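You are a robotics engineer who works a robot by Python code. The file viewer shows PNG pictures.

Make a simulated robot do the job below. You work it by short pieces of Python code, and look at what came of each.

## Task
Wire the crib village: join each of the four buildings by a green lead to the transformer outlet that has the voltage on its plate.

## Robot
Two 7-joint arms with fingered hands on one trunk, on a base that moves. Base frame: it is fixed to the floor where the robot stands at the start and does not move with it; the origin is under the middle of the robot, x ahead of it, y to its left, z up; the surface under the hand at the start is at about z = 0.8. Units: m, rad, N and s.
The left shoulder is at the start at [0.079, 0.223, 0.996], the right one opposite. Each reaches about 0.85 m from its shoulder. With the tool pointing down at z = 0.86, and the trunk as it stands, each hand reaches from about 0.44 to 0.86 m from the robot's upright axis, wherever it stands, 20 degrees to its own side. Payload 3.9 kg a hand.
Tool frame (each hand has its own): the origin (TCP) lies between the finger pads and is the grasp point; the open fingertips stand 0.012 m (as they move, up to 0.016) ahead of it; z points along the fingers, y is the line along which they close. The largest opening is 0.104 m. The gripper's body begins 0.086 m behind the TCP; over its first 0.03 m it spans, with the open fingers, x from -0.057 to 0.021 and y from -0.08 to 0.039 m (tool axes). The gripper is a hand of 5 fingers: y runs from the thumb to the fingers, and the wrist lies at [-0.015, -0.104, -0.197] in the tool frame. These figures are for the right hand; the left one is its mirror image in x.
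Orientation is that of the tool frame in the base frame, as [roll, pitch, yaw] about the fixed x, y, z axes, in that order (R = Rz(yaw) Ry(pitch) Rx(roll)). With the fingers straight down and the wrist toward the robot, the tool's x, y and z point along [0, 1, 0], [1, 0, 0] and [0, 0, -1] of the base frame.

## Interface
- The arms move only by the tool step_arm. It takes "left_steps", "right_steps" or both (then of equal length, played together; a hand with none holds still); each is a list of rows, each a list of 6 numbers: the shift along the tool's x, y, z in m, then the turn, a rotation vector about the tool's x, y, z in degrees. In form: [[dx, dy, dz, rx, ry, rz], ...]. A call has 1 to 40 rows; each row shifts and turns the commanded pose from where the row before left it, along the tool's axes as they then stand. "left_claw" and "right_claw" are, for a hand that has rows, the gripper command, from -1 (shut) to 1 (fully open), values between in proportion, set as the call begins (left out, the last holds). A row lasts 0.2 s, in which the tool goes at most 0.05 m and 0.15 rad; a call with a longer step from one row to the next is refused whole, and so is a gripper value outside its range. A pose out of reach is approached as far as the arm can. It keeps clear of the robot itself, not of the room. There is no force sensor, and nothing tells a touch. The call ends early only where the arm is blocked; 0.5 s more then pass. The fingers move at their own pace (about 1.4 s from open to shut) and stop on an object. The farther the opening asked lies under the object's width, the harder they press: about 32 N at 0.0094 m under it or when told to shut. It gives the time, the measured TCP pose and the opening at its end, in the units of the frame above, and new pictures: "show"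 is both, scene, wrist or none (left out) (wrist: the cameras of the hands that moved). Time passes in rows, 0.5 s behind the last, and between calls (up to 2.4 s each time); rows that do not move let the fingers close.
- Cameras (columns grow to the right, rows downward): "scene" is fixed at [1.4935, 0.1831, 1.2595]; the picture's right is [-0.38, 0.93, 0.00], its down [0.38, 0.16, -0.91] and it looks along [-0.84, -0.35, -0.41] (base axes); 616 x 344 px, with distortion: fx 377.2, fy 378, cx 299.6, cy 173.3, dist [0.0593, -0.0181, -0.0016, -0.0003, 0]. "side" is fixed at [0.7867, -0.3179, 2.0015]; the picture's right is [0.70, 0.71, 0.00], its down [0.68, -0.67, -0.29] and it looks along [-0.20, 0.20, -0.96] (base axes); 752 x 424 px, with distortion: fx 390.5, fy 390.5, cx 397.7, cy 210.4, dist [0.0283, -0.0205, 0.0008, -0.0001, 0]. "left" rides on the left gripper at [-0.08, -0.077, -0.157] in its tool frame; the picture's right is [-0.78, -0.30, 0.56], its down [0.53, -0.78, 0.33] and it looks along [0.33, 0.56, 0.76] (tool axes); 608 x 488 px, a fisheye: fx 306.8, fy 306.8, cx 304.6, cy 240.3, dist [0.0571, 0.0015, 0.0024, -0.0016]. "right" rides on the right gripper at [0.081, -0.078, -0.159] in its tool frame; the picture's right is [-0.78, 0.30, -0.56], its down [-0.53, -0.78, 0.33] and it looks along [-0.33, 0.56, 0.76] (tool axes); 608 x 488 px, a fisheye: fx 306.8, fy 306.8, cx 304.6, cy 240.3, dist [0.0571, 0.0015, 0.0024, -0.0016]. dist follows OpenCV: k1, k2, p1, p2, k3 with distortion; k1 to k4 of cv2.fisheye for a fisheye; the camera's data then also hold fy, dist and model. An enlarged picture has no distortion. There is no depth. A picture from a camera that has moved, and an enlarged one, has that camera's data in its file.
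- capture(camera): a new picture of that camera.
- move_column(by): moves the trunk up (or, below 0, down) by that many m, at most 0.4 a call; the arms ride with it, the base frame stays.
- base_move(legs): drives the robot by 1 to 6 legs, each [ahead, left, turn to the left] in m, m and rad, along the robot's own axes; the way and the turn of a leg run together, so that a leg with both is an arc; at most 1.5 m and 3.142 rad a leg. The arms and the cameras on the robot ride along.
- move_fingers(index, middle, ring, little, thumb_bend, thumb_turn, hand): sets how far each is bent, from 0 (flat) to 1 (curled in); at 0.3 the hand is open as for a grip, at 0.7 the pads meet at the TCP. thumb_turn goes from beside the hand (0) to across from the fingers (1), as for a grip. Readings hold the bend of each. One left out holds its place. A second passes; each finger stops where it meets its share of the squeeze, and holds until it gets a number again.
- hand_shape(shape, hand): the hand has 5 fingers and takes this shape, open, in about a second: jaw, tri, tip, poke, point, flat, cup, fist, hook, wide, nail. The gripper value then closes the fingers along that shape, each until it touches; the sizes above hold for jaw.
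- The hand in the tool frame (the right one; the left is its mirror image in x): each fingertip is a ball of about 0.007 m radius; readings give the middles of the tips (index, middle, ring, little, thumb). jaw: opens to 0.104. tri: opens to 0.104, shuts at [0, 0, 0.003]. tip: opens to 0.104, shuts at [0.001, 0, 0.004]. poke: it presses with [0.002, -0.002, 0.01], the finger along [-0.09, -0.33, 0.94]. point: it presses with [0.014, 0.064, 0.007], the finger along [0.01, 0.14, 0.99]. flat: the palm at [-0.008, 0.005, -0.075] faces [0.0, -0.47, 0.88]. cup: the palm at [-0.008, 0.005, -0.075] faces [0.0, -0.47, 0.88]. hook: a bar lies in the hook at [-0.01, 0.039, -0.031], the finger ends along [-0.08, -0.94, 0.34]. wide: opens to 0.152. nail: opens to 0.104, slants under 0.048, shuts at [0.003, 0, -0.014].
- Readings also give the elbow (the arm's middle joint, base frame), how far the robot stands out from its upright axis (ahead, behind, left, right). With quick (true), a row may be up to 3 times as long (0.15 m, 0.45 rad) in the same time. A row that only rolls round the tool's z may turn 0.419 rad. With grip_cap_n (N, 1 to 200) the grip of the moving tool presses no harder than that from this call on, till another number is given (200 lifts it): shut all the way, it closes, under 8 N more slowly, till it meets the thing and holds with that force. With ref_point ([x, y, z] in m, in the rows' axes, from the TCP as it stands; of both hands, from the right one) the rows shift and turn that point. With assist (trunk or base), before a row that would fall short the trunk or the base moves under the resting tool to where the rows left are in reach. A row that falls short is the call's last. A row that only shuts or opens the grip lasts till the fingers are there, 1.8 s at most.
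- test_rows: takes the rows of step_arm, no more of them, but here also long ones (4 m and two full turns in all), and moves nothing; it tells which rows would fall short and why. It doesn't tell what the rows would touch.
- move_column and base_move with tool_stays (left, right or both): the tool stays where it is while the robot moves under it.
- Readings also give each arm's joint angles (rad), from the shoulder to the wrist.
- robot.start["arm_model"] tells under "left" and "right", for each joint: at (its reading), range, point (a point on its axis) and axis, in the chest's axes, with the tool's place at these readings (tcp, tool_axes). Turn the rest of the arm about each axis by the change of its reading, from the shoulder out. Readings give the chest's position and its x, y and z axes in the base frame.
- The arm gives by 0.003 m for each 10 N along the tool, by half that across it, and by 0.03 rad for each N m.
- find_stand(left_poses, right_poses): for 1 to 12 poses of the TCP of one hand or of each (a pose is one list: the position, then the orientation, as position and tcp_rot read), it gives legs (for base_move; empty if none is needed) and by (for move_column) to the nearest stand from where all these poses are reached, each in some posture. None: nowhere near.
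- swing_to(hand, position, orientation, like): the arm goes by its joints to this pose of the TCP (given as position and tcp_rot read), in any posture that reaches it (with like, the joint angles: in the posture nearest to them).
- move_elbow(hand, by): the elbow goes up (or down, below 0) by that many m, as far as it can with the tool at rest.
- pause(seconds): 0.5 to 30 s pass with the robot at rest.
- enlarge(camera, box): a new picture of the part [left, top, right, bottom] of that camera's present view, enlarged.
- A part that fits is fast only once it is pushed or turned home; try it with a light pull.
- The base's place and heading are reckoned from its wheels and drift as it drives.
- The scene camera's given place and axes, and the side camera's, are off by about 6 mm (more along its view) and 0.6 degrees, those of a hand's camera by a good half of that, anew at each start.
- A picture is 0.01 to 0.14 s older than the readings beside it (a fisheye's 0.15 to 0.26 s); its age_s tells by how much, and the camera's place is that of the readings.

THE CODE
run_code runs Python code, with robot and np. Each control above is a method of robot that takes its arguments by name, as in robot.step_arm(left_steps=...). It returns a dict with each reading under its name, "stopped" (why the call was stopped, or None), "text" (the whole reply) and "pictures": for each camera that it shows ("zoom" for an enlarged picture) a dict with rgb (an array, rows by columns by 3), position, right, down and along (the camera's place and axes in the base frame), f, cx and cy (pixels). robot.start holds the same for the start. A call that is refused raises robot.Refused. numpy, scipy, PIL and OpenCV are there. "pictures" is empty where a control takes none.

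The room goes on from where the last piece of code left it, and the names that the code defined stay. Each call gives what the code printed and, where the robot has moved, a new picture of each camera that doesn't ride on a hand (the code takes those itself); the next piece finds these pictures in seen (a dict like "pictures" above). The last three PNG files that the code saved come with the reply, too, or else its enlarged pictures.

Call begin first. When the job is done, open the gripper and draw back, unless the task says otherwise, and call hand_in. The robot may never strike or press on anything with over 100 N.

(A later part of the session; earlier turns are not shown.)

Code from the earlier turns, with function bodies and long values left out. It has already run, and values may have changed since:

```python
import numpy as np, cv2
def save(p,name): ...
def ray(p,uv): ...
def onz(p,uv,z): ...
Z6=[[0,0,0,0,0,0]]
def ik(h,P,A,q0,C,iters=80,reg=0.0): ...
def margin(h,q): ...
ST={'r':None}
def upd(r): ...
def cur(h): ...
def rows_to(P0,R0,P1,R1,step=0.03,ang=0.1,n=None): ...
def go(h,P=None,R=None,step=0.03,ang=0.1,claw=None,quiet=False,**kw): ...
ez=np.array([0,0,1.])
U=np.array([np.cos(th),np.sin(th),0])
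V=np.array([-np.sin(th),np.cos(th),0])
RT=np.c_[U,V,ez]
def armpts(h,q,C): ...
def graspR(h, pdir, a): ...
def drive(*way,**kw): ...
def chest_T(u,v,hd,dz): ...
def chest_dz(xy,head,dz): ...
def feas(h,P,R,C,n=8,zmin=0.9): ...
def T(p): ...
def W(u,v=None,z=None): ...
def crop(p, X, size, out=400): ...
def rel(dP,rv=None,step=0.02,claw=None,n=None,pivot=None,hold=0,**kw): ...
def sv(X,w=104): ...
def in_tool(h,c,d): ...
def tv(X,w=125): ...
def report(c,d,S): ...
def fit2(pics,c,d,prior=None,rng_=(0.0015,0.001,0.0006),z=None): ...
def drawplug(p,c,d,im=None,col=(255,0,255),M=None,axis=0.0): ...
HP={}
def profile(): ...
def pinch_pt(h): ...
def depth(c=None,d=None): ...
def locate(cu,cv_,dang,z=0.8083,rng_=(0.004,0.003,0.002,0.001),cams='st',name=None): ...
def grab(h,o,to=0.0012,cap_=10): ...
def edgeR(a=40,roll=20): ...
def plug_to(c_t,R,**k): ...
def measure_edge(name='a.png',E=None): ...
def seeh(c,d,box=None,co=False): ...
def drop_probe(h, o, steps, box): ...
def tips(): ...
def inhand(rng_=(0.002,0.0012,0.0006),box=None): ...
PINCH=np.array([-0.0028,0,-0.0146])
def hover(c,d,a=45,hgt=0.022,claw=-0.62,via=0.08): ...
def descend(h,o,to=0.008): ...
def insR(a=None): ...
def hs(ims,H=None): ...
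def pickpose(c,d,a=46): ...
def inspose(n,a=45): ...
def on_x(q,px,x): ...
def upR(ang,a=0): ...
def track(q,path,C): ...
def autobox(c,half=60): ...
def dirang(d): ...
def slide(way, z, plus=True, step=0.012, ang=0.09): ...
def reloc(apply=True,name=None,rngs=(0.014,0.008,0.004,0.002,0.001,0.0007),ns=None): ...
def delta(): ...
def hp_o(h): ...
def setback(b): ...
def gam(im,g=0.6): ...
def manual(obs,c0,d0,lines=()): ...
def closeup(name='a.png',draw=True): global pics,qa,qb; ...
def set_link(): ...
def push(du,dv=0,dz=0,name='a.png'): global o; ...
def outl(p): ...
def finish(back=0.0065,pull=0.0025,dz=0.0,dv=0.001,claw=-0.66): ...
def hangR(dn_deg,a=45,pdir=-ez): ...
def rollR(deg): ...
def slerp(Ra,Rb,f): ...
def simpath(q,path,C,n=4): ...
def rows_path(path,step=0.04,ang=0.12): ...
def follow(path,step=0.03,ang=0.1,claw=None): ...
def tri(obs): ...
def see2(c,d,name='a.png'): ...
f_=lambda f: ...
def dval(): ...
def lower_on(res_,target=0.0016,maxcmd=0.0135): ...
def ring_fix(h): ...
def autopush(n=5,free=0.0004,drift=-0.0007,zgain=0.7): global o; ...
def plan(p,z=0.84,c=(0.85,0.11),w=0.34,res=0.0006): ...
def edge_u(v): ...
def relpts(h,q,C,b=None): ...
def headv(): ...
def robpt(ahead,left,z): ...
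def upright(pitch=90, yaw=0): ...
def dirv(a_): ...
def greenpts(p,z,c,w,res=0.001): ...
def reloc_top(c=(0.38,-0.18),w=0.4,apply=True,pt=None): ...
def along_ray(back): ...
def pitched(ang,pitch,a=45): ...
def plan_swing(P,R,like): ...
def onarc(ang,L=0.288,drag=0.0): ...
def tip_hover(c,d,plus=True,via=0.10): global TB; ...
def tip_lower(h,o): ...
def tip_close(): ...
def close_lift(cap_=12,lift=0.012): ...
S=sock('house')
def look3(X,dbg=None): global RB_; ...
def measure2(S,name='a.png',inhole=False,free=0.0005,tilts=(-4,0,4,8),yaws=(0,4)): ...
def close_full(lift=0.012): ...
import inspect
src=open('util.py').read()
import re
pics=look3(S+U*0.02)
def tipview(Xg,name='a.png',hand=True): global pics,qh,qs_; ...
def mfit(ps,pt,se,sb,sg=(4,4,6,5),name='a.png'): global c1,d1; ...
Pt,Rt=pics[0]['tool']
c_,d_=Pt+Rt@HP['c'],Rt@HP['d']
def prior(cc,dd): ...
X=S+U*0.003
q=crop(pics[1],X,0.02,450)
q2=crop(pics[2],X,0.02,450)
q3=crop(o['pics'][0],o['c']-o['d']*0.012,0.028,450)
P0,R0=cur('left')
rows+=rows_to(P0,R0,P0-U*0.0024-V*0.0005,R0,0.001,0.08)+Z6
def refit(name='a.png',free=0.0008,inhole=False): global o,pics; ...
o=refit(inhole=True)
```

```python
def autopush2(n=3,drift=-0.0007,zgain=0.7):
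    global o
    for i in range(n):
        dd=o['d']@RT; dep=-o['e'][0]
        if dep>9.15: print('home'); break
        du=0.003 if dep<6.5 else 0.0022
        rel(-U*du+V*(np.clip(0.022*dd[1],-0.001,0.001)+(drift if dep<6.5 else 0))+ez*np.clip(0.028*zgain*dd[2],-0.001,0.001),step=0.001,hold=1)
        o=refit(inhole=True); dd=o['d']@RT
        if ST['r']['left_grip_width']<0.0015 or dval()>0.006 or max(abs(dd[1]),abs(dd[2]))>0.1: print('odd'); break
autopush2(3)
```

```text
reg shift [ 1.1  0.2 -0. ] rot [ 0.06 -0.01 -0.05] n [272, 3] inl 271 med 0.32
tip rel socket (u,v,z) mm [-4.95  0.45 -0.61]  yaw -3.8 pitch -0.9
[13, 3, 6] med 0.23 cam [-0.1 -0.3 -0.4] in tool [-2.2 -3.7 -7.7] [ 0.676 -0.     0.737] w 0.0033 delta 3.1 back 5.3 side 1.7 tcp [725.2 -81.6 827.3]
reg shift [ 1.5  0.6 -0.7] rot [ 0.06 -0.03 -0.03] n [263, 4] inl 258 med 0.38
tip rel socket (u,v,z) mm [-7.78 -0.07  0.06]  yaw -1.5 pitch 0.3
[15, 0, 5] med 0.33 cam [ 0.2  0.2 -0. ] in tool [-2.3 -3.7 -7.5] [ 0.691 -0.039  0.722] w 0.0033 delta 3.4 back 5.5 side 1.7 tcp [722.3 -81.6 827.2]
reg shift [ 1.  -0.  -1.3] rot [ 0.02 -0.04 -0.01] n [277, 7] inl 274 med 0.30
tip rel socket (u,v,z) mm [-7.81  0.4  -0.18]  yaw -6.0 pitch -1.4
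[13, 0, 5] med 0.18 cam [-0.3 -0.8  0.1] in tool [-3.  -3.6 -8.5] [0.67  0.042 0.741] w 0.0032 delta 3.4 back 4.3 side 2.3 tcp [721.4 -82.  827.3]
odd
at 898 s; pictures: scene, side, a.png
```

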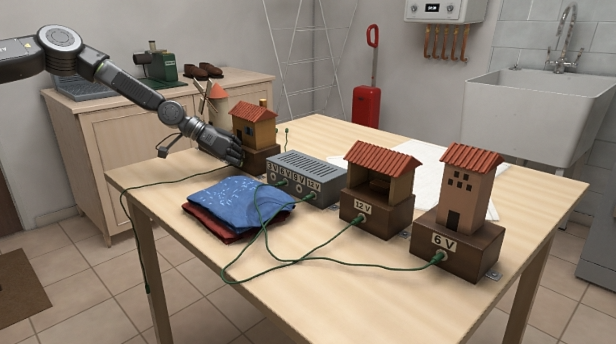

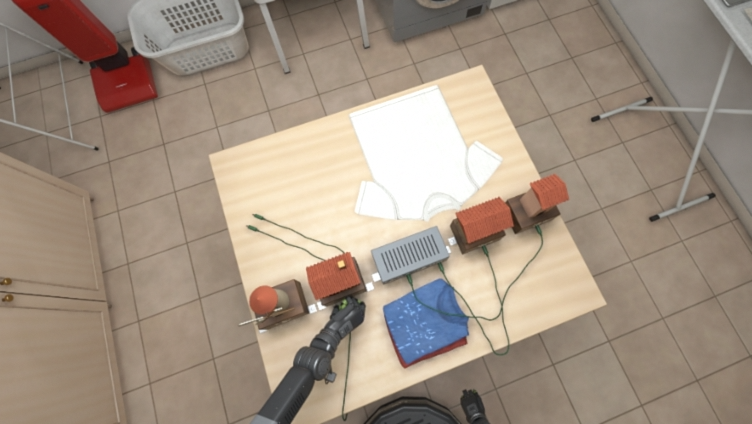

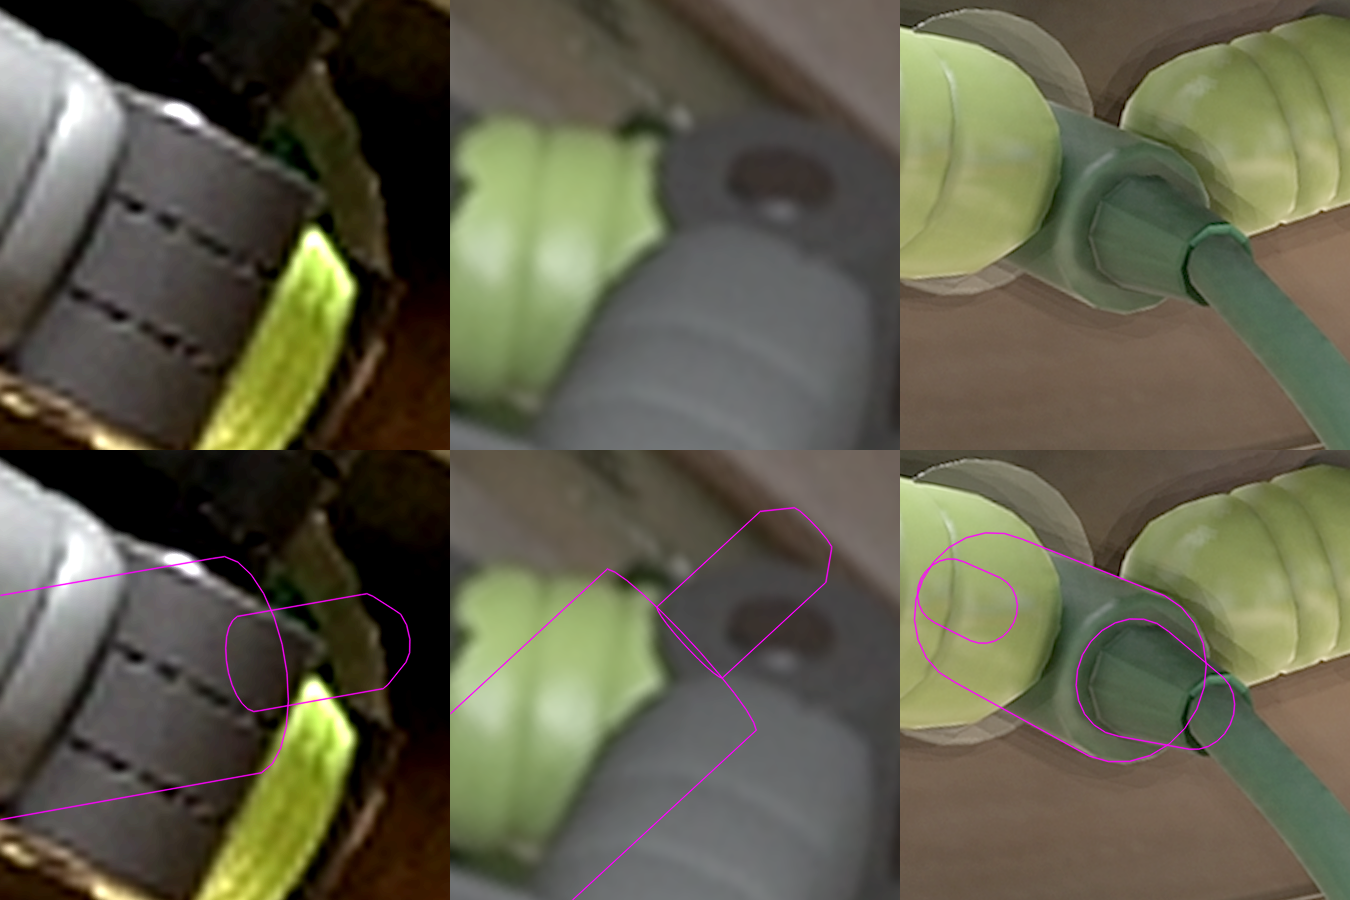

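```python
HP['c'],HP['d']=np.array([-0.002,-0.0036,-0.0074]),np.array([0.685,-0.035,0.728]); HP['d']/=np.linalg.norm(HP['d'])
rel(-U*0.0015+V*0.0002,step=0.001,hold=1)
pics=look3(S+U*0.02); Pt,Rt=pics[0]['tool']; c_,d_=Pt+Rt@HP['c'],Rt@HP['d']; report(c_,d_,S); print((T(Pt)*1000).round(1),ST['r']['left_grip_width'])
X=S+U*0.003
q=crop(pics[1],X,0.024,450); q['rgb']=np.clip((q['rgb'].astype(float)-15)*3.0,0,255).astype(np.uint8)
q2=crop(pics[2],X,0.024,450); q2['rgb']=gam(q2['rgb'],0.7); q3=crop(pics[0],c_-d_*0.012,0.03,450); q3['rgb']=gam(q3['rgb'],0.6)
save(np.vstack([np.hstack([k['rgb'] for k in (q,q2,q3)]),np.hstack([drawplug(k,S+U*0.0126,-U) for k in (q,q2,q3)])]),'a.png')
```

```text
reg shift [ 0.8  0.1 -1.4] rot [ 0.02 -0.03  0.  ] n [278, 7] inl 278 med 0.34
tip rel socket (u,v,z) mm [-9.41 -0.22  0.04]  yaw -1.7 pitch -0.4
[721.1 -81.8 827.3] 0.0033
at 898 s; pictures: scene, side, a.png
```

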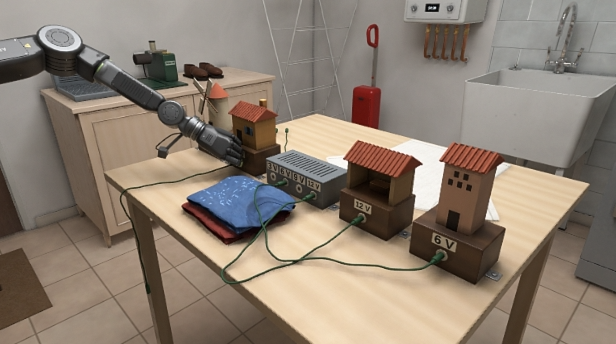

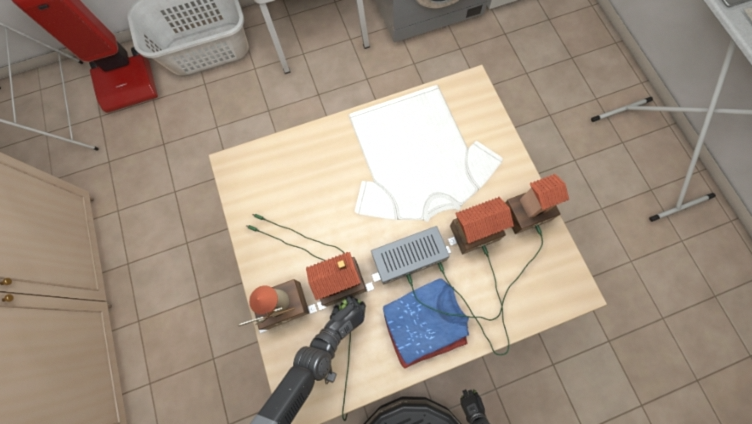

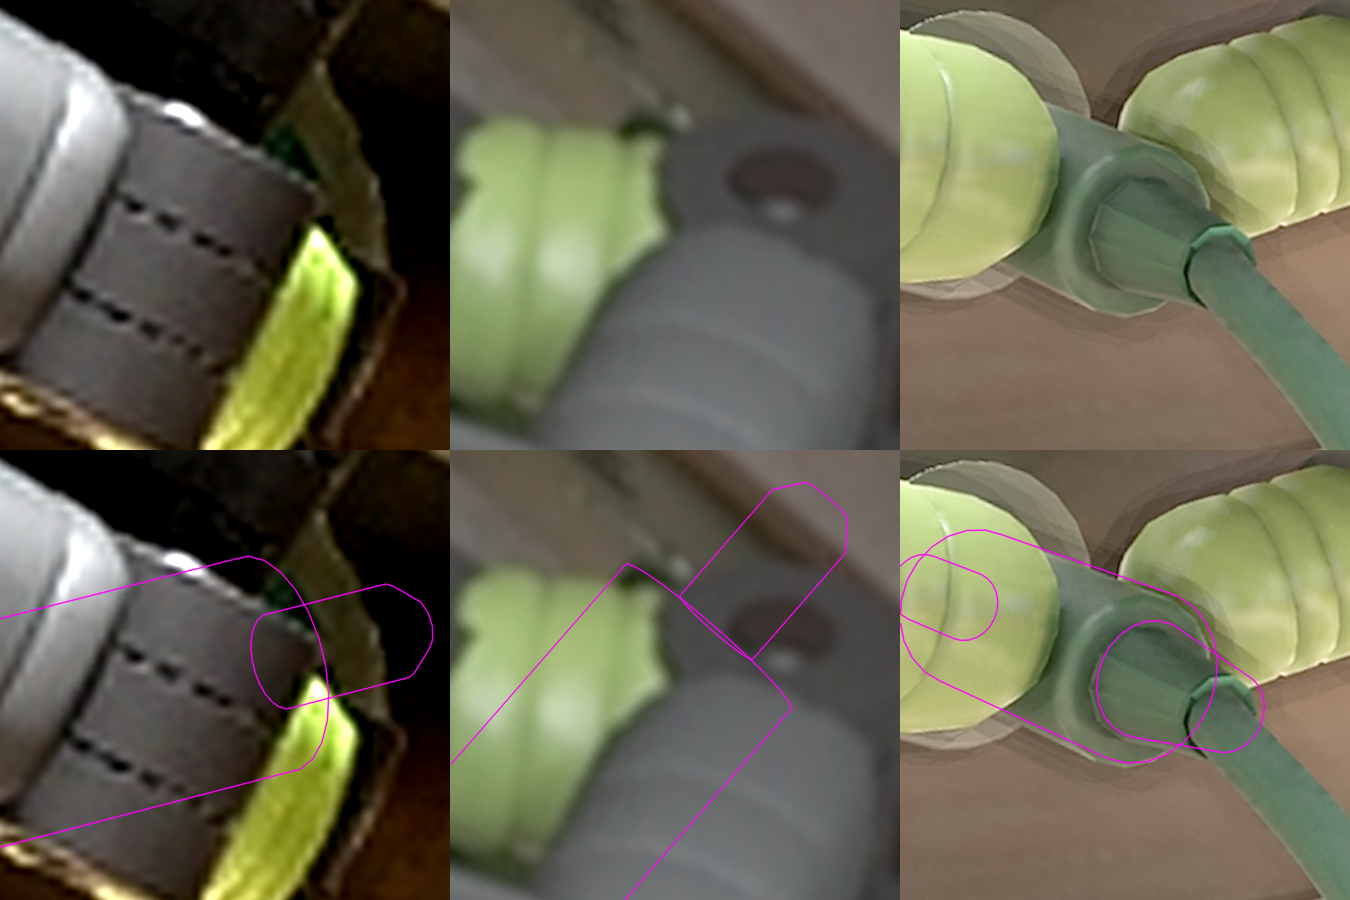

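```python
finish(back=0.0072,pull=0.0025,dv=0.0003)
```

```text
reg shift [ 1.2 -0.6 -0.9] rot [ 0.02 -0.03 -0.02] n [257, 6] inl 256 med 0.30
 n [15, 2, 6] med 0.41 cam [ 0.5  0.5 -0.1] in tool [-2.6 -3.4 -7.7] [ 0.685 -0.036  0.727] w 0.0026 tcp [722.  -81.5 827.4]
tip rel socket (u,v,z) mm [-7.84  0.12 -0.03]  yaw -1.4 pitch 0.0
reg shift [ 1.2  0.3 -0.7] rot [ 0.04 -0.02 -0.01] n [281, 5] inl 286 med 0.37
 n [14, 1, 4] med 0.31 cam [-0.1 -0.   0.2] in tool [-2.4 -3.2 -7.6] [0.691 0.028 0.722] w 0.0021 tcp [722.1 -82.6 827.2]
tip rel socket (u,v,z) mm [-7.82  0.66  0.08]  yaw -5.1 pitch 0.5
[[-0.0043, 0.0093, -0.013], [-0.001, -0.0119, -0.0147]]
open 0.0182
[26, 45]
tip rel socket (u,v,z) mm [-9.5   0.2   0.04]  yaw -1.3 pitch 2.4
at 907 s; pictures: scene, side, b.png
```

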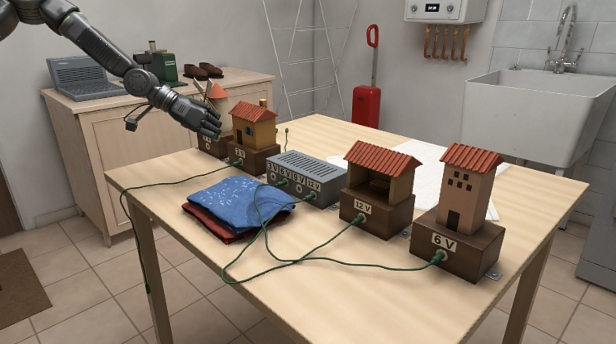

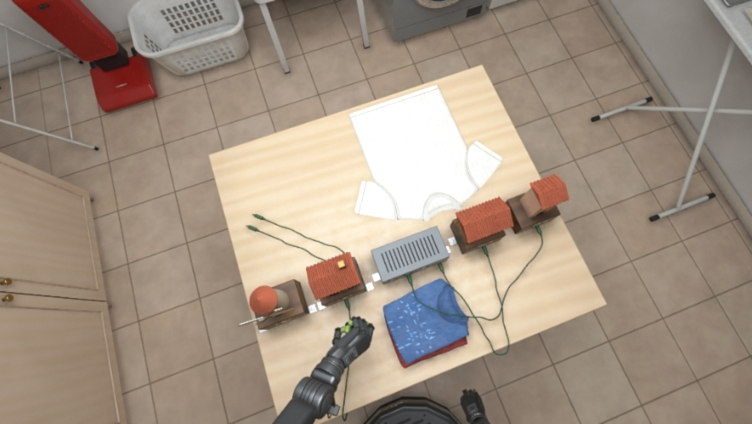

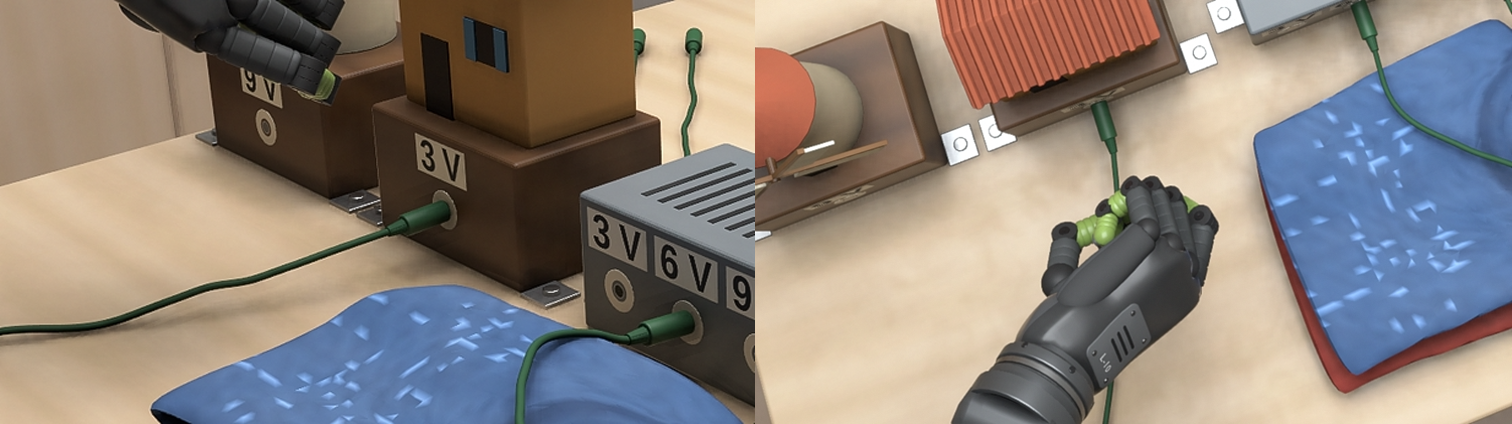

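```python
RB_=np.zeros(3)
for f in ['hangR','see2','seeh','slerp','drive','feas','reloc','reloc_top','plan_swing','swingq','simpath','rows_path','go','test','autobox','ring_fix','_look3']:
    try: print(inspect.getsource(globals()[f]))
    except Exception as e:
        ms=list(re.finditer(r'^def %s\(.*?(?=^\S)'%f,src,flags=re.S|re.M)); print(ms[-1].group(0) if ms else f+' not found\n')
p1=sv(W(1.0,-0.23,0.62),230); p2=tv(W(1.0,-0.2,0.8),160)
save(hs([p1,p2],600),'a.png')
```

```text
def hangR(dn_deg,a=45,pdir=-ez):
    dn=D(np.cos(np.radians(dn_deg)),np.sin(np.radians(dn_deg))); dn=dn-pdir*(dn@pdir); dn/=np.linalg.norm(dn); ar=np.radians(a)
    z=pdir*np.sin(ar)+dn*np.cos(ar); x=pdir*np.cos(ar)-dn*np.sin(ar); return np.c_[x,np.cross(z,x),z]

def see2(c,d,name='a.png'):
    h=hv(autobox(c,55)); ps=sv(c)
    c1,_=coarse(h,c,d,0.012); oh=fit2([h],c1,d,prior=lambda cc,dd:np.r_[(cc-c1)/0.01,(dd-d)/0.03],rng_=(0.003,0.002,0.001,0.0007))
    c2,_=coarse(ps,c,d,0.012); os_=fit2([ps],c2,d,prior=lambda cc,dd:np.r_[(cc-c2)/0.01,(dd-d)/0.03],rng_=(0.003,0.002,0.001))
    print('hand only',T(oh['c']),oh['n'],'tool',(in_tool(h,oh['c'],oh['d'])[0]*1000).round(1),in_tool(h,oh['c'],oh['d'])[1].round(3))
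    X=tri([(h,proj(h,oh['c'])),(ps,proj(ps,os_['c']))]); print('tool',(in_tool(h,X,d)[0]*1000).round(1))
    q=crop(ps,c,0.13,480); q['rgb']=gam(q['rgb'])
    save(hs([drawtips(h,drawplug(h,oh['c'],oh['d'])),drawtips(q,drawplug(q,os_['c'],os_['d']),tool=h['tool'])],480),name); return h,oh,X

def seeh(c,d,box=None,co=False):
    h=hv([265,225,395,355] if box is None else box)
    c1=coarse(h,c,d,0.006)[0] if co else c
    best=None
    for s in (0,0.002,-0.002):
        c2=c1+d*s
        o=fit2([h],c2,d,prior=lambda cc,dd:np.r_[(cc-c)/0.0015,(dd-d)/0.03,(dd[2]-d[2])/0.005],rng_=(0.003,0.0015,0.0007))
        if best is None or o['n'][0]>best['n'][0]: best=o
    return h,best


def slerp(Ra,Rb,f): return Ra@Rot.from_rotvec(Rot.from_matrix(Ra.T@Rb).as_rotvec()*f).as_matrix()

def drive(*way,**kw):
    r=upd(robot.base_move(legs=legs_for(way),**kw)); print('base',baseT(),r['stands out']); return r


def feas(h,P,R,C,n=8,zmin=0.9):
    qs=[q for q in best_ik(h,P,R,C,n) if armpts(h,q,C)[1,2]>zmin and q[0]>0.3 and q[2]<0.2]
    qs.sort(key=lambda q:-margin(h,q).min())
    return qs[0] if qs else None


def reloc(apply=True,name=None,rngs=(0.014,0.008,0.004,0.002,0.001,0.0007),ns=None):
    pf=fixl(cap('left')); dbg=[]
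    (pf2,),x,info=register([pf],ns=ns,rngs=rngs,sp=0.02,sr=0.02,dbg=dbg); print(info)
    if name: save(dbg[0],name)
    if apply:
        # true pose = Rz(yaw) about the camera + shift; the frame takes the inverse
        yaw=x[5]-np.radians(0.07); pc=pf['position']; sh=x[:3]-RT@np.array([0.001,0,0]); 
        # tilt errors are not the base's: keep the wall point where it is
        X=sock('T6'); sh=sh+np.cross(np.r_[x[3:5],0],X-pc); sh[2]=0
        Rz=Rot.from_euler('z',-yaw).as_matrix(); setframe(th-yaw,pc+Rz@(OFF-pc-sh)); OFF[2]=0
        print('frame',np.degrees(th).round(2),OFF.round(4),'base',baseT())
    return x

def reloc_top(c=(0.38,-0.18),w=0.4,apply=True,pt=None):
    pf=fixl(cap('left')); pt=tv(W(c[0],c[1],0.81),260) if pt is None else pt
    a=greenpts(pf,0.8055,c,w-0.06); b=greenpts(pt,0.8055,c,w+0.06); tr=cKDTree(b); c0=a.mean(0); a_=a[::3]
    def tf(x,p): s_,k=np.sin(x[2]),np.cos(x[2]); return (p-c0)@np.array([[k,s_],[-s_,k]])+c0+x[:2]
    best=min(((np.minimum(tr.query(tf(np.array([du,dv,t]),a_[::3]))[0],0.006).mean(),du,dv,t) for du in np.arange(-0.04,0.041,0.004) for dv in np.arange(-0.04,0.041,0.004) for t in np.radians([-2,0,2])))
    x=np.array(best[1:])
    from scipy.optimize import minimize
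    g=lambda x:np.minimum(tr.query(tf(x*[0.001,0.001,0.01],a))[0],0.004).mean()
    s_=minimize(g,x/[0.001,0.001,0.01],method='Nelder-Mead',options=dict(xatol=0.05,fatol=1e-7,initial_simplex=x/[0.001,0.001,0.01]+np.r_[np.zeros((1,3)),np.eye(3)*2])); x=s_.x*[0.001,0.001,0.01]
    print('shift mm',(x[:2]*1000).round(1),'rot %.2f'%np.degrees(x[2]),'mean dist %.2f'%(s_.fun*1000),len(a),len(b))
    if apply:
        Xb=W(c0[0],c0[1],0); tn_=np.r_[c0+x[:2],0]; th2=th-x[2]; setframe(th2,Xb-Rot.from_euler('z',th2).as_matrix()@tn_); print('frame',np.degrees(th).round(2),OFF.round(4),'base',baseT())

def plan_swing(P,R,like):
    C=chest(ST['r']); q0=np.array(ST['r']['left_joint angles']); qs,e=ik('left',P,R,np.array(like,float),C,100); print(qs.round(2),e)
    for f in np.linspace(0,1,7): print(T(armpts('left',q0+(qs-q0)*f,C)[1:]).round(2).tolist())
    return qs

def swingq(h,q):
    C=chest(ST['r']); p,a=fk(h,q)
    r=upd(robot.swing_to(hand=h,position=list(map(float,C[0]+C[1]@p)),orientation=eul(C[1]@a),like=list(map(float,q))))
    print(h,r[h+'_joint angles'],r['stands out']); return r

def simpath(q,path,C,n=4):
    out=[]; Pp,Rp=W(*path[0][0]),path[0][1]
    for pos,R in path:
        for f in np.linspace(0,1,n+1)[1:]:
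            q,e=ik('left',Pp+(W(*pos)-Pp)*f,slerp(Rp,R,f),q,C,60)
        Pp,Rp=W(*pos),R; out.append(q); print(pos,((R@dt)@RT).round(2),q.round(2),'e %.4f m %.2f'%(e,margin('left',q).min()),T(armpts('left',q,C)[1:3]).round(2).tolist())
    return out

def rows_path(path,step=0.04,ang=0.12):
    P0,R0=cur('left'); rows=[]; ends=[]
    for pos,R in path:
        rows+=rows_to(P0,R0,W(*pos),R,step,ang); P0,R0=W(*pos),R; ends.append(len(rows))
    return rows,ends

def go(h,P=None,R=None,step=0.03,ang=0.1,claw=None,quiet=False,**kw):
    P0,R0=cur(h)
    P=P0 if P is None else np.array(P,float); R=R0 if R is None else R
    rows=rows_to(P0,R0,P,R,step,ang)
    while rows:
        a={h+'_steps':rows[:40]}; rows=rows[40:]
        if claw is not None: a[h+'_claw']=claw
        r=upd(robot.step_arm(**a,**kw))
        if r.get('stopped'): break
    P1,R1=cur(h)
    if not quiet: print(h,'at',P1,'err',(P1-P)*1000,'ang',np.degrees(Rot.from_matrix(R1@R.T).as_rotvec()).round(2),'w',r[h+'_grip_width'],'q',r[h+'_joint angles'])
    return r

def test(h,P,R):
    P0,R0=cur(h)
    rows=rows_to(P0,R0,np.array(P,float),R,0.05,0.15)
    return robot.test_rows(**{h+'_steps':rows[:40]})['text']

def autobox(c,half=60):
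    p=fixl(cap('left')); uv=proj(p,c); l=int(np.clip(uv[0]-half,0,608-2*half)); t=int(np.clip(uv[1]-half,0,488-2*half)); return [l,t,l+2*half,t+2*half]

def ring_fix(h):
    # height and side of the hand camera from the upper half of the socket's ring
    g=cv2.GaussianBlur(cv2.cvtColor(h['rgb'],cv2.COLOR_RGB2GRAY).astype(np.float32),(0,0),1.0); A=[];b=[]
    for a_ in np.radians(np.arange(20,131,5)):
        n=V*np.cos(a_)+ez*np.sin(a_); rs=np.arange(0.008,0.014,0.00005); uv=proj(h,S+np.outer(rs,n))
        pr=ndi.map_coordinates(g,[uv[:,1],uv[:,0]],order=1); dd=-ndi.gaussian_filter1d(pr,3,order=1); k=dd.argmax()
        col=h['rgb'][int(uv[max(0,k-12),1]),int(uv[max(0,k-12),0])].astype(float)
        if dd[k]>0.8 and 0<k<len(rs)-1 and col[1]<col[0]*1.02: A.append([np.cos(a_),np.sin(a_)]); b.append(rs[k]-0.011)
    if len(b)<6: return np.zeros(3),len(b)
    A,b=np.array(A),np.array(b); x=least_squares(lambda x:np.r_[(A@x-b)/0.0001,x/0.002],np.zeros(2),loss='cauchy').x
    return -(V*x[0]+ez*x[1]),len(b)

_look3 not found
at 907 s; pictures: none, as the robot has not moved
```

View /workdir/runs/start0/a.png

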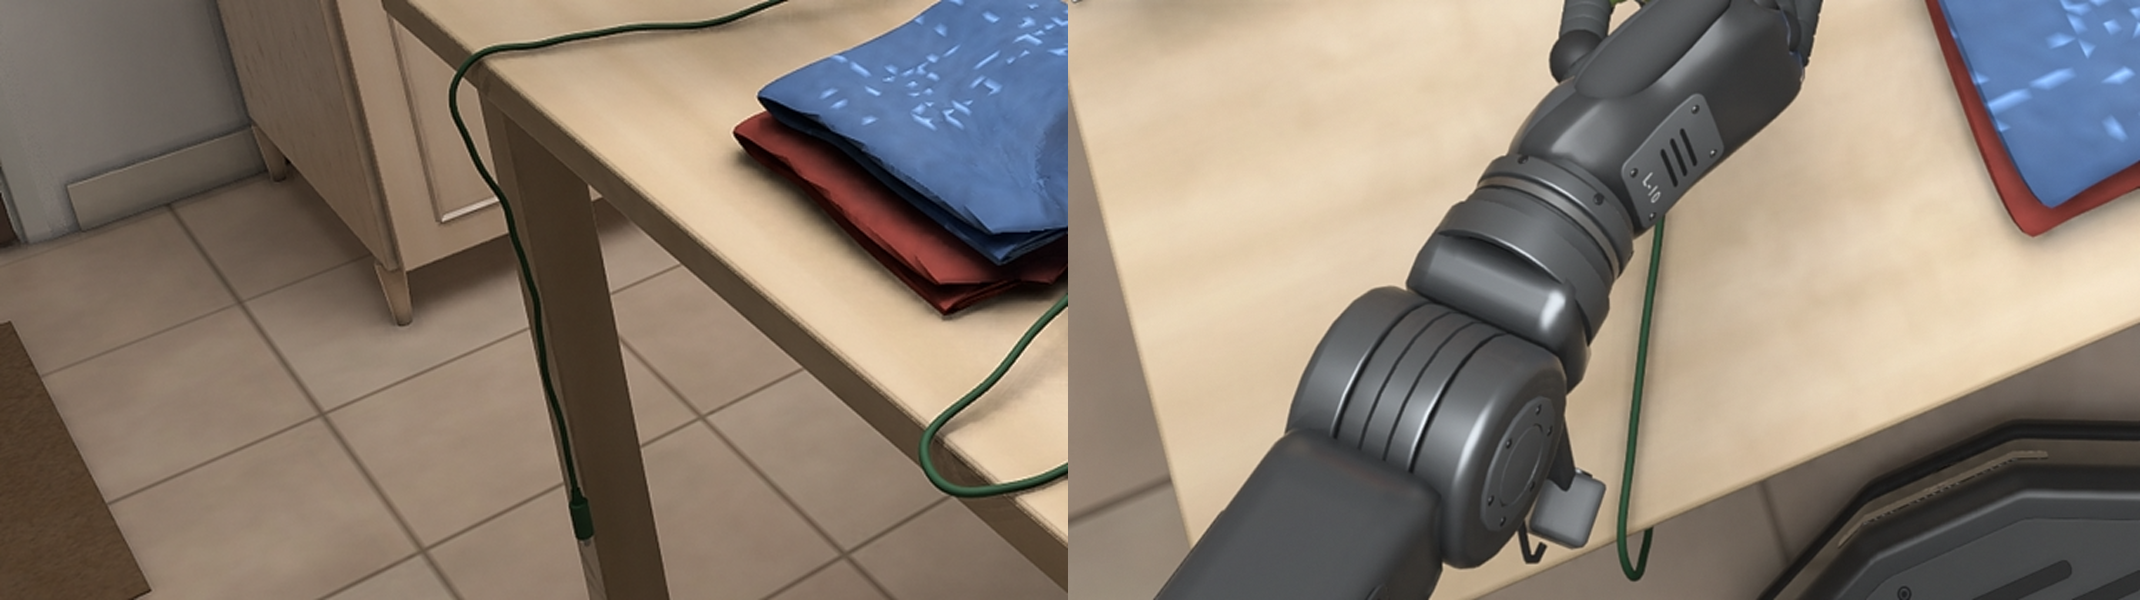

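```python
px=np.array([581,520])*p1['rgb'].shape[0]/600; w_=ray(p1,px).ravel()
for uu in (0.99,1.0,1.01,1.02):
    t_=(uu-T(p1['position'])[0])/(w_@U); print(T(p1['position']+w_*t_))
px=np.array([1641-1068,527])*p2['rgb'].shape[0]/600
for zz in (0.8,0.7,0.6,0.5): print(T(onz(p2,px,zz)))
print({k:v for k,v in ST['r'].items() if k not in('text','pictures')})
```

```text
[ 0.99   -0.2566  0.4224]
[ 1.     -0.2221  0.4505]
[ 1.01   -0.1877  0.4787]
[ 1.02   -0.1532  0.5068]
[ 1.0025 -0.1853  0.8   ]
[ 1.0156 -0.203   0.7   ]
[ 1.0286 -0.2206  0.6   ]
[ 1.0416 -0.2382  0.5   ]
{'stopped': None, 't': 907.2, 'left_position': [0.6641, -0.4141, 0.9195], 'left_tcp_rot': [3.132, -0.817, 2.701], 'left_grip_width': 0.0179, 'left_shape': 'nail', 'left_bend': [0.72, 0.93, 0.95, 0.96, 0.5, 1.0], 'left_fingertips': [[-0.0029, 0.0162, -0.0136], [0.0092, -0.0042, -0.047], [0.0252, -0.0079, -0.0565], [0.0372, -0.0076, -0.0617], [-0.0031, -0.0171, -0.0151]], 'left_joint angles': [2.257, 0.168, -2.496, 1.665, 2.639, 0.162, -1.389], 'left_elbow': [0.8097, -0.7916, 1.2548], 'right_position': [1.1722, -0.3378, 0.3526], 'right_tcp_rot': [-2.744, 0.121, -1.889], 'right_grip_width': 0.1039, 'right_shape': 'jaw', 'right_bend': [0.3, 0.3, 0.3, 0.3, 0.3, 0.97], 'right_fingertips': [[0.0061, 0.0578, 0.0024], [-0.0109, 0.0584, 0.0037], [-0.0277, 0.0596, 0.0003], [-0.0434, 0.0576, -0.0188], [0.0005, -0.059, 0.0019]], 'right_joint angles': [-0.328, 0.155, -0.042, 1.285, -0.019, -0.592, 0.061], 'right_elbow': [1.3825, -0.438, 0.7931], "left joints allow a turn about the tool's z of": [2.443, -0.524], 'trunk travel left (down, up)': [-0.214, 0.177], 'robot x, y, heading': [1.2072, -0.6637, 2.766], 'stands out': [0.609, 0.41, 0.334, 0.339], 'chest position': [1.2078, -0.6614, 1.0967], 'chest axes': [[-0.9238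, 0.3659, -0.1128], [-0.3683, -0.9297, 0.0007], [-0.1046, 0.0422, 0.9936]]}
at 907 s; pictures: none, as the robot has not moved
```

```python
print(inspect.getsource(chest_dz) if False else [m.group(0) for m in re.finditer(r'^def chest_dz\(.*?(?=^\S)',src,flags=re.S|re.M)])
cH=W(1.008,-0.19,0.475)
for (bu,bv,hd) in ((1.39,0.2,180),(1.39,0.1,180),(1.42,0.2,180)):
  for dz in (-0.2,-0.1,0.0):
    C=chest_T(bu,bv,hd,dz); out=[]
    for dn in (160,176,192,210):
        Rh=hangR(dn); P=cH+ez*0.006-Rh@PINCH; q=feas('left',P,Rh,C,n=8,zmin=0.5)
        out.append('%d:%s'%(dn,'-' if q is None else '%.2f'%margin('left',q).min()))
    Pi,Ri=inspose('T3'); q=feas('left',Pi,Ri,C)
    print((bu,bv,hd),dz,out,'T3',None if q is None else (q.round(2),margin('left',q).min().round(2)))
```

```text
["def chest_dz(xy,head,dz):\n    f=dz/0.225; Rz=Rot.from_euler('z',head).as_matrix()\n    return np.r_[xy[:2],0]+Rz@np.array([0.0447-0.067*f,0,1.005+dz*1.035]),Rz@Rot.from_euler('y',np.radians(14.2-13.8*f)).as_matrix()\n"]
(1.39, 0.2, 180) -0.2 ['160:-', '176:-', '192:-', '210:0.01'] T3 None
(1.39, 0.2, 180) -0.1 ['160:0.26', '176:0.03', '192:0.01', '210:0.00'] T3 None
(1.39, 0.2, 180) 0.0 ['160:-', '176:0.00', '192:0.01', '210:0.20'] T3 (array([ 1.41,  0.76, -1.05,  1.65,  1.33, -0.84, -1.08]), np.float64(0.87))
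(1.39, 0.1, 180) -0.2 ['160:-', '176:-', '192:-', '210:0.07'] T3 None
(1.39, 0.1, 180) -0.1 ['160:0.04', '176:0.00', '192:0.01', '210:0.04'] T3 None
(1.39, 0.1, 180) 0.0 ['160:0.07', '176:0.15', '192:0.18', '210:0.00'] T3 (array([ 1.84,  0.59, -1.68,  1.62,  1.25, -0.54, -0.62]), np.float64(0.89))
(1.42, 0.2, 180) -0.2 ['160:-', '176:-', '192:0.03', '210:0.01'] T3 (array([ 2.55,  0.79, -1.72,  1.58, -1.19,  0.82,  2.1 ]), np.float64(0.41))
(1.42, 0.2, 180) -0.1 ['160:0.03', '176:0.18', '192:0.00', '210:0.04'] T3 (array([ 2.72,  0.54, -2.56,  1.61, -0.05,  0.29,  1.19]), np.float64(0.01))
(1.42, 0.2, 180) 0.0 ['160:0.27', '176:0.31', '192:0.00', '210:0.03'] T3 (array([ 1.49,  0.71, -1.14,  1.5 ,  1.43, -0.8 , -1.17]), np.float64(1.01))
at 907 s; pictures: none, as the robot has not moved
```

```python
R45=graspR('left',-U,45); Pi,Ri=inspose('T3')
def chain(C,dn,q,n=5):
    Rh=hangR(dn); Ph=cH+ez*0.006-Rh@PINCH; Th=T(Ph)
    way=[(Pi,Ri),(W(0.80,0.03,0.92),R45),(W(0.98,-0.1,0.92),R45),(W(1.09,-0.17,0.84),slerp(R45,Rh,0.35)),(W(1.09,-0.19,0.66),slerp(R45,Rh,0.8)),(W(1.06,Th[1],Th[2]+0.04),Rh),(Ph,Rh)]
    m=[];emax=0;qs=[q]
    for (Pa,Ra),(Pb,Rb) in zip(way[:-1],way[1:]):
        for f in np.linspace(0,1,n+1)[1:]:
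            q,e=ik('left',Pa+(Pb-Pa)*f,slerp(Ra,Rb,f),q,C,30); emax=max(emax,e); m.append(margin('left',q).min())
        qs.append(q)
    return min(m),emax,qs
import time; t0=time.time(); res=[]
for bu in (1.39,1.46):
 for bv in (0.1,0.2,0.3):
  for hd in (180,195):
   for dz in (0.0,0.05):
    C=chest_T(bu,bv,hd,dz); q,e=ik('left',Pi,Ri,np.array([1.45,0.8,-1.2,1.7,1.3,-0.8,-0.9]),C,80)
    if e>1e-3: continue
    for dn in (150,170,192):
        m,em,qs=chain(C,dn,q,3); res.append((m,em,bu,bv,hd,dz,dn,qs[-1].round(2),T(armpts('left',qs[-1],C)[1:3]).round(2).tolist()))
res.sort(key=lambda r:-(r[0]-100*r[1]))
for r_ in res[:14]: print(np.round(r_[:2],3),r_[2:])
print(time.time()-t0)
```

```text
[0.267 0.   ] (1.46, 0.2, 195, 0.05, 150, array([ 0.96,  0.66, -1.93,  1.19,  2.54,  0.75,  0.26]), [[1.32, -0.26, 0.85], [1.18, -0.17, 0.6]])
[0.221 0.   ] (1.46, 0.2, 195, 0.05, 192, array([ 1.05,  0.36, -2.06,  1.09,  0.16, -1.3 , -2.78]), [[1.26, -0.19, 0.84], [1.12, -0.06, 0.6]])
[0.197 0.   ] (1.46, 0.2, 180, 0.05, 192, array([ 0.84,  0.68, -1.77,  1.3 ,  0.02, -1.41, -2.74]), [[1.23, -0.21, 0.83], [1.12, -0.06, 0.6]])
[0.191 0.   ] (1.46, 0.2, 195, 0.05, 170, array([ 0.67,  0.57, -1.38,  1.21,  2.67,  0.96, -0.09]), [[1.36, -0.22, 0.8], [1.17, -0.11, 0.6]])
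[0.182 0.   ] (1.39, 0.3, 180, 0.05, 192, array([ 0.66,  0.92, -1.66,  1.38, -0.15, -1.27, -2.68]), [[1.23, -0.17, 0.86], [1.12, -0.06, 0.6]])
[0.176 0.   ] (1.46, 0.2, 195, 0.0, 150, array([ 0.64,  0.81, -1.23,  1.48,  2.61,  0.67, -0.33]), [[1.4, -0.28, 0.78], [1.18, -0.17, 0.6]])
[0.172 0.   ] (1.46, 0.2, 195, 0.0, 192, array([ 1.17,  0.49, -2.01,  1.4 ,  0.14, -1.47, -2.83]), [[1.25, -0.23, 0.81], [1.12, -0.06, 0.6]])
[0.167 0.   ] (1.46, 0.1, 195, 0.05, 192, array([ 1.15,  0.07, -2.37,  1.06,  0.48, -1.4 , -2.6 ]), [[1.2, -0.21, 0.85], [1.12, -0.06, 0.6]])
[0.162 0.   ] (1.46, 0.3, 180, 0.05, 192, array([ 0.7 ,  0.83, -1.53,  1.21, -0.1 , -1.17, -2.84]), [[1.28, -0.15, 0.84], [1.12, -0.06, 0.6]])
[0.156 0.   ] (1.39, 0.2, 195, 0.05, 192, array([ 0.95,  0.51, -1.99,  1.33, -0.  , -1.44, -2.74]), [[1.23, -0.22, 0.83], [1.12, -0.06, 0.6]])
[0.132 0.   ] (1.46, 0.3, 180, 0.0, 192, array([ 0.8 ,  0.99, -1.55,  1.49, -0.07, -1.29, -2.87]), [[1.27, -0.19, 0.83], [1.12, -0.06, 0.6]])
[0.132 0.   ] (1.46, 0.1, 195, 0.0, 192, array([ 1.31,  0.17, -2.32,  1.37,  0.46, -1.57, -2.59]), [[1.18, -0.25, 0.83], [1.12, -0.06, 0.6]])
[0.096 0.   ] (1.46, 0.2, 195, 0.0, 170, array([ 0.68,  0.69, -1.28,  1.5 ,  2.72,  1.08, -0.24]), [[1.38, -0.26, 0.76], [1.17, -0.11, 0.6]])
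[0.093 0.   ] (1.39, 0.3, 195, 0.05, 192, array([ 0.8 ,  0.69, -1.66,  1.25, -0.18, -1.19, -2.91]), [[1.29, -0.16, 0.83], [1.12, -0.06, 0.6]])
8.115636348724365
at 907 s; pictures: none, as the robot has not moved
```

```python
R45=graspR('left',-U,45)
r=go('left',W(0.86,-0.13,1.0),R45)
r=upd(robot.move_column(by=-0.04)); print(r['chest position'],T(np.array(r['right_position'])))
drive((1.46,-0.108),(1.46,0.2),(195,))
print(T(cur('left')[0]))
x=reloc(apply=False,name='a.png',rngs=(0.008,0.004,0.002,0.001,0.0007))
```

```text
left at [ 0.7129 -0.4877  0.9986] err [-1.1139 -0.115  -1.4   ] ang [ 0.16 -0.21 -0.88] w 0.0179 q [2.618, 0.293, -2.564, 1.998, 2.826, 0.131, -1.428]
[1.195, -0.6559, 1.0584] [1.2275 0.1813 0.3128]
STOPPED: stopped in leg 1: the robot was blocked (the scanner: something stands in the base's way); the commanded pose is now the measured one
base [  1.4034  -0.1069 180.1502] [0.554, 0.424, 0.378, 0.339]
[ 0.8627 -0.1308  0.9287]
reg shift [1.7 0.9 1.4] rot [-0.04 -0.25  0.01] n [431] inl 426 med 0.35
at 912 s; pictures: scene, side, a.png
```

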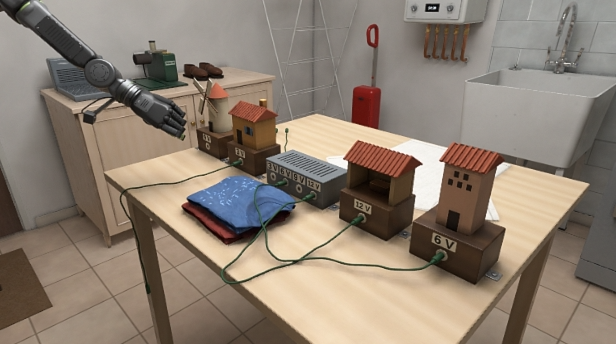

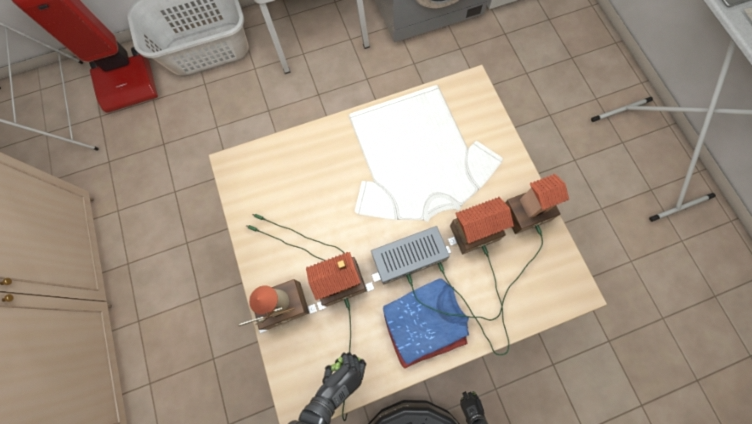

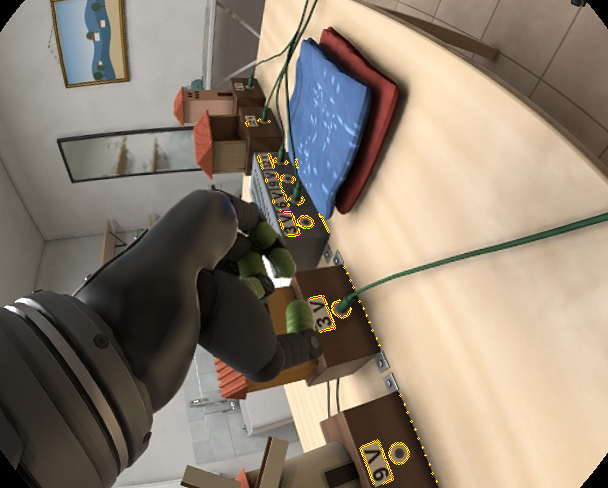

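```python
drive((1.388,-0.107))
res=[]
for bu in (1.388,):
 for bv in (0.1,0.17,0.25,0.33):
  for hd in (180,188):
   for dz in (0.05,0.09):
    C=chest_T(bu,bv,hd,dz); q,e=ik('left',Pi,Ri,np.array([1.45,0.8,-1.2,1.7,1.3,-0.8,-0.9]),C,80)
    if e>1e-3: continue
    for dn in (135,150,192,205):
        m,em,qs=chain(C,dn,q,3); res.append((m,em,bu,bv,hd,dz,dn,qs[-1].round(2),T(armpts('left',qs[-1],C)[1:3]).round(2).tolist()))
res.sort(key=lambda r:-(r[0]-100*r[1]))
for r_ in res[:14]: print(np.round(r_[:2],3),r_[2:])
```

```text
base [  1.3831  -0.1072 180.4939] [0.554, 0.424, 0.378, 0.339]
[0.287 0.   ] (1.388, 0.33, 180, 0.05, 205, array([ 0.63,  0.89, -1.52,  1.3 ,  0.  , -1.31, -2.7 ]), [[1.23, -0.14, 0.85], [1.09, -0.04, 0.6]])
[0.281 0.   ] (1.388, 0.25, 188, 0.09, 205, array([ 0.75,  0.52, -1.76,  1.04,  0.08, -1.35, -2.69]), [[1.22, -0.15, 0.85], [1.09, -0.04, 0.6]])
[0.24 0.  ] (1.388, 0.33, 180, 0.09, 205, array([ 0.55,  0.74, -1.46,  1.03, -0.04, -1.19, -2.71]), [[1.23, -0.1, 0.86], [1.09, -0.04, 0.6]])
[0.239 0.   ] (1.388, 0.25, 188, 0.09, 192, array([ 0.7 ,  0.61, -1.74,  1.12, -0.14, -1.24, -2.74]), [[1.25, -0.17, 0.85], [1.12, -0.06, 0.6]])
[0.212 0.   ] (1.388, 0.33, 180, 0.05, 192, array([ 0.65,  0.96, -1.65,  1.34, -0.16, -1.19, -2.66]), [[1.23, -0.15, 0.87], [1.12, -0.06, 0.6]])
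[0.206 0.   ] (1.388, 0.25, 180, 0.09, 205, array([ 0.65,  0.65, -1.66,  1.13,  0.07, -1.38, -2.62]), [[1.2, -0.16, 0.85], [1.09, -0.04, 0.6]])
[0.206 0.   ] (1.388, 0.33, 188, 0.09, 205, array([ 0.66,  0.62, -1.54,  0.94, -0.05, -1.16, -2.8 ]), [[1.25, -0.09, 0.85], [1.09, -0.04, 0.6]])
[0.197 0.   ] (1.388, 0.33, 188, 0.09, 192, array([ 0.61,  0.7 , -1.53,  1.  , -0.26, -1.03, -2.8 ]), [[1.27, -0.11, 0.86], [1.12, -0.06, 0.6]])
[0.195 0.   ] (1.388, 0.25, 188, 0.05, 205, array([ 0.81,  0.65, -1.71,  1.31,  0.05, -1.49, -2.73]), [[1.23, -0.19, 0.82], [1.09, -0.04, 0.6]])
[0.191 0.   ] (1.388, 0.33, 180, 0.09, 192, array([ 0.53,  0.82, -1.54,  1.08, -0.21, -1.07, -2.67]), [[1.24, -0.12, 0.87], [1.12, -0.06, 0.6]])
[0.17 0.  ] (1.388, 0.33, 188, 0.05, 205, array([ 0.71,  0.77, -1.52,  1.23, -0.04, -1.3 , -2.83]), [[1.26, -0.13, 0.83], [1.09, -0.04, 0.6]])
[0.168 0.   ] (1.388, 0.25, 180, 0.09, 192, array([ 0.61,  0.73, -1.69,  1.2 , -0.13, -1.28, -2.65]), [[1.22, -0.18, 0.86], [1.12, -0.06, 0.6]])
[0.147 0.   ] (1.388, 0.33, 188, 0.05, 192, array([ 0.67,  0.85, -1.53,  1.28, -0.22, -1.15, -2.85]), [[1.28, -0.15, 0.84], [1.12, -0.06, 0.6]])
[0.141 0.   ] (1.388, 0.25, 188, 0.05, 192, array([ 0.74,  0.74, -1.68,  1.38, -0.16, -1.36, -2.81]), [[1.25, -0.21, 0.83], [1.12, -0.06, 0.6]])
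at 914 s; pictures: scene, side
```

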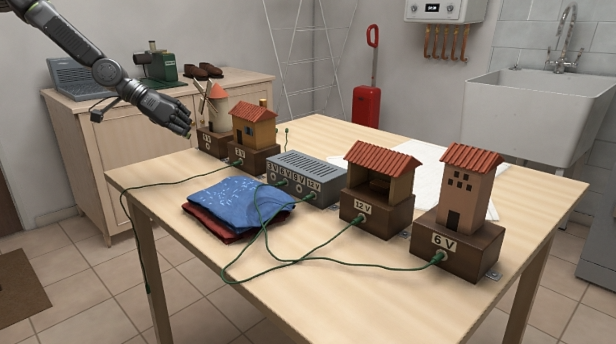

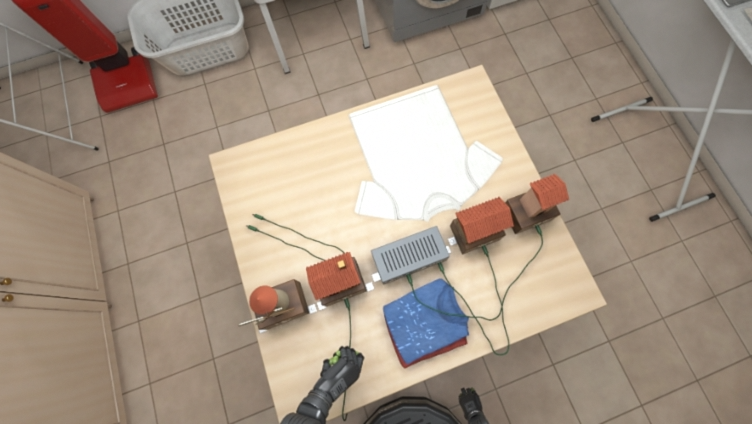

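```python
r=rel(ez*0.07,step=0.035)
drive((1.386,0.30))
print(T(cur('left')[0]),ST['r']['left_joint angles'])
qs=plan_swing(W(0.88,0.04,0.98),R45,[1.45,0.8,-1.2,1.7,1.3,-0.8,-0.9])
```

```text
base [  1.385    0.2983 180.7804] [0.553, 0.424, 0.386, 0.339]
[0.8495 0.2744 0.9972] [2.754, 0.318, -2.531, 1.946, 2.876, -0.051, -1.4]
[ 1.5   1.32 -1.03  2.05  1.77 -0.91 -1.15] 1.4096824537905134e-06
[[1.16, -0.02, 1.31], [0.97, 0.17, 1.16], [0.85, 0.27, 1.0]]
[[1.12, -0.07, 1.26], [0.97, 0.17, 1.14], [0.9, 0.31, 0.99]]
[[1.11, -0.11, 1.2], [0.97, 0.15, 1.13], [0.92, 0.32, 0.99]]
[[1.11, -0.15, 1.14], [0.97, 0.11, 1.13], [0.92, 0.29, 1.0]]
[[1.14, -0.19, 1.09], [0.97, 0.06, 1.13], [0.91, 0.23, 1.0]]
[[1.19, -0.22, 1.05], [0.98, -0.0, 1.13], [0.89, 0.15, 0.99]]
[[1.24, -0.24, 1.04], [1.01, -0.06, 1.13], [0.88, 0.04, 0.98]]
at 917 s; pictures: scene, side
```

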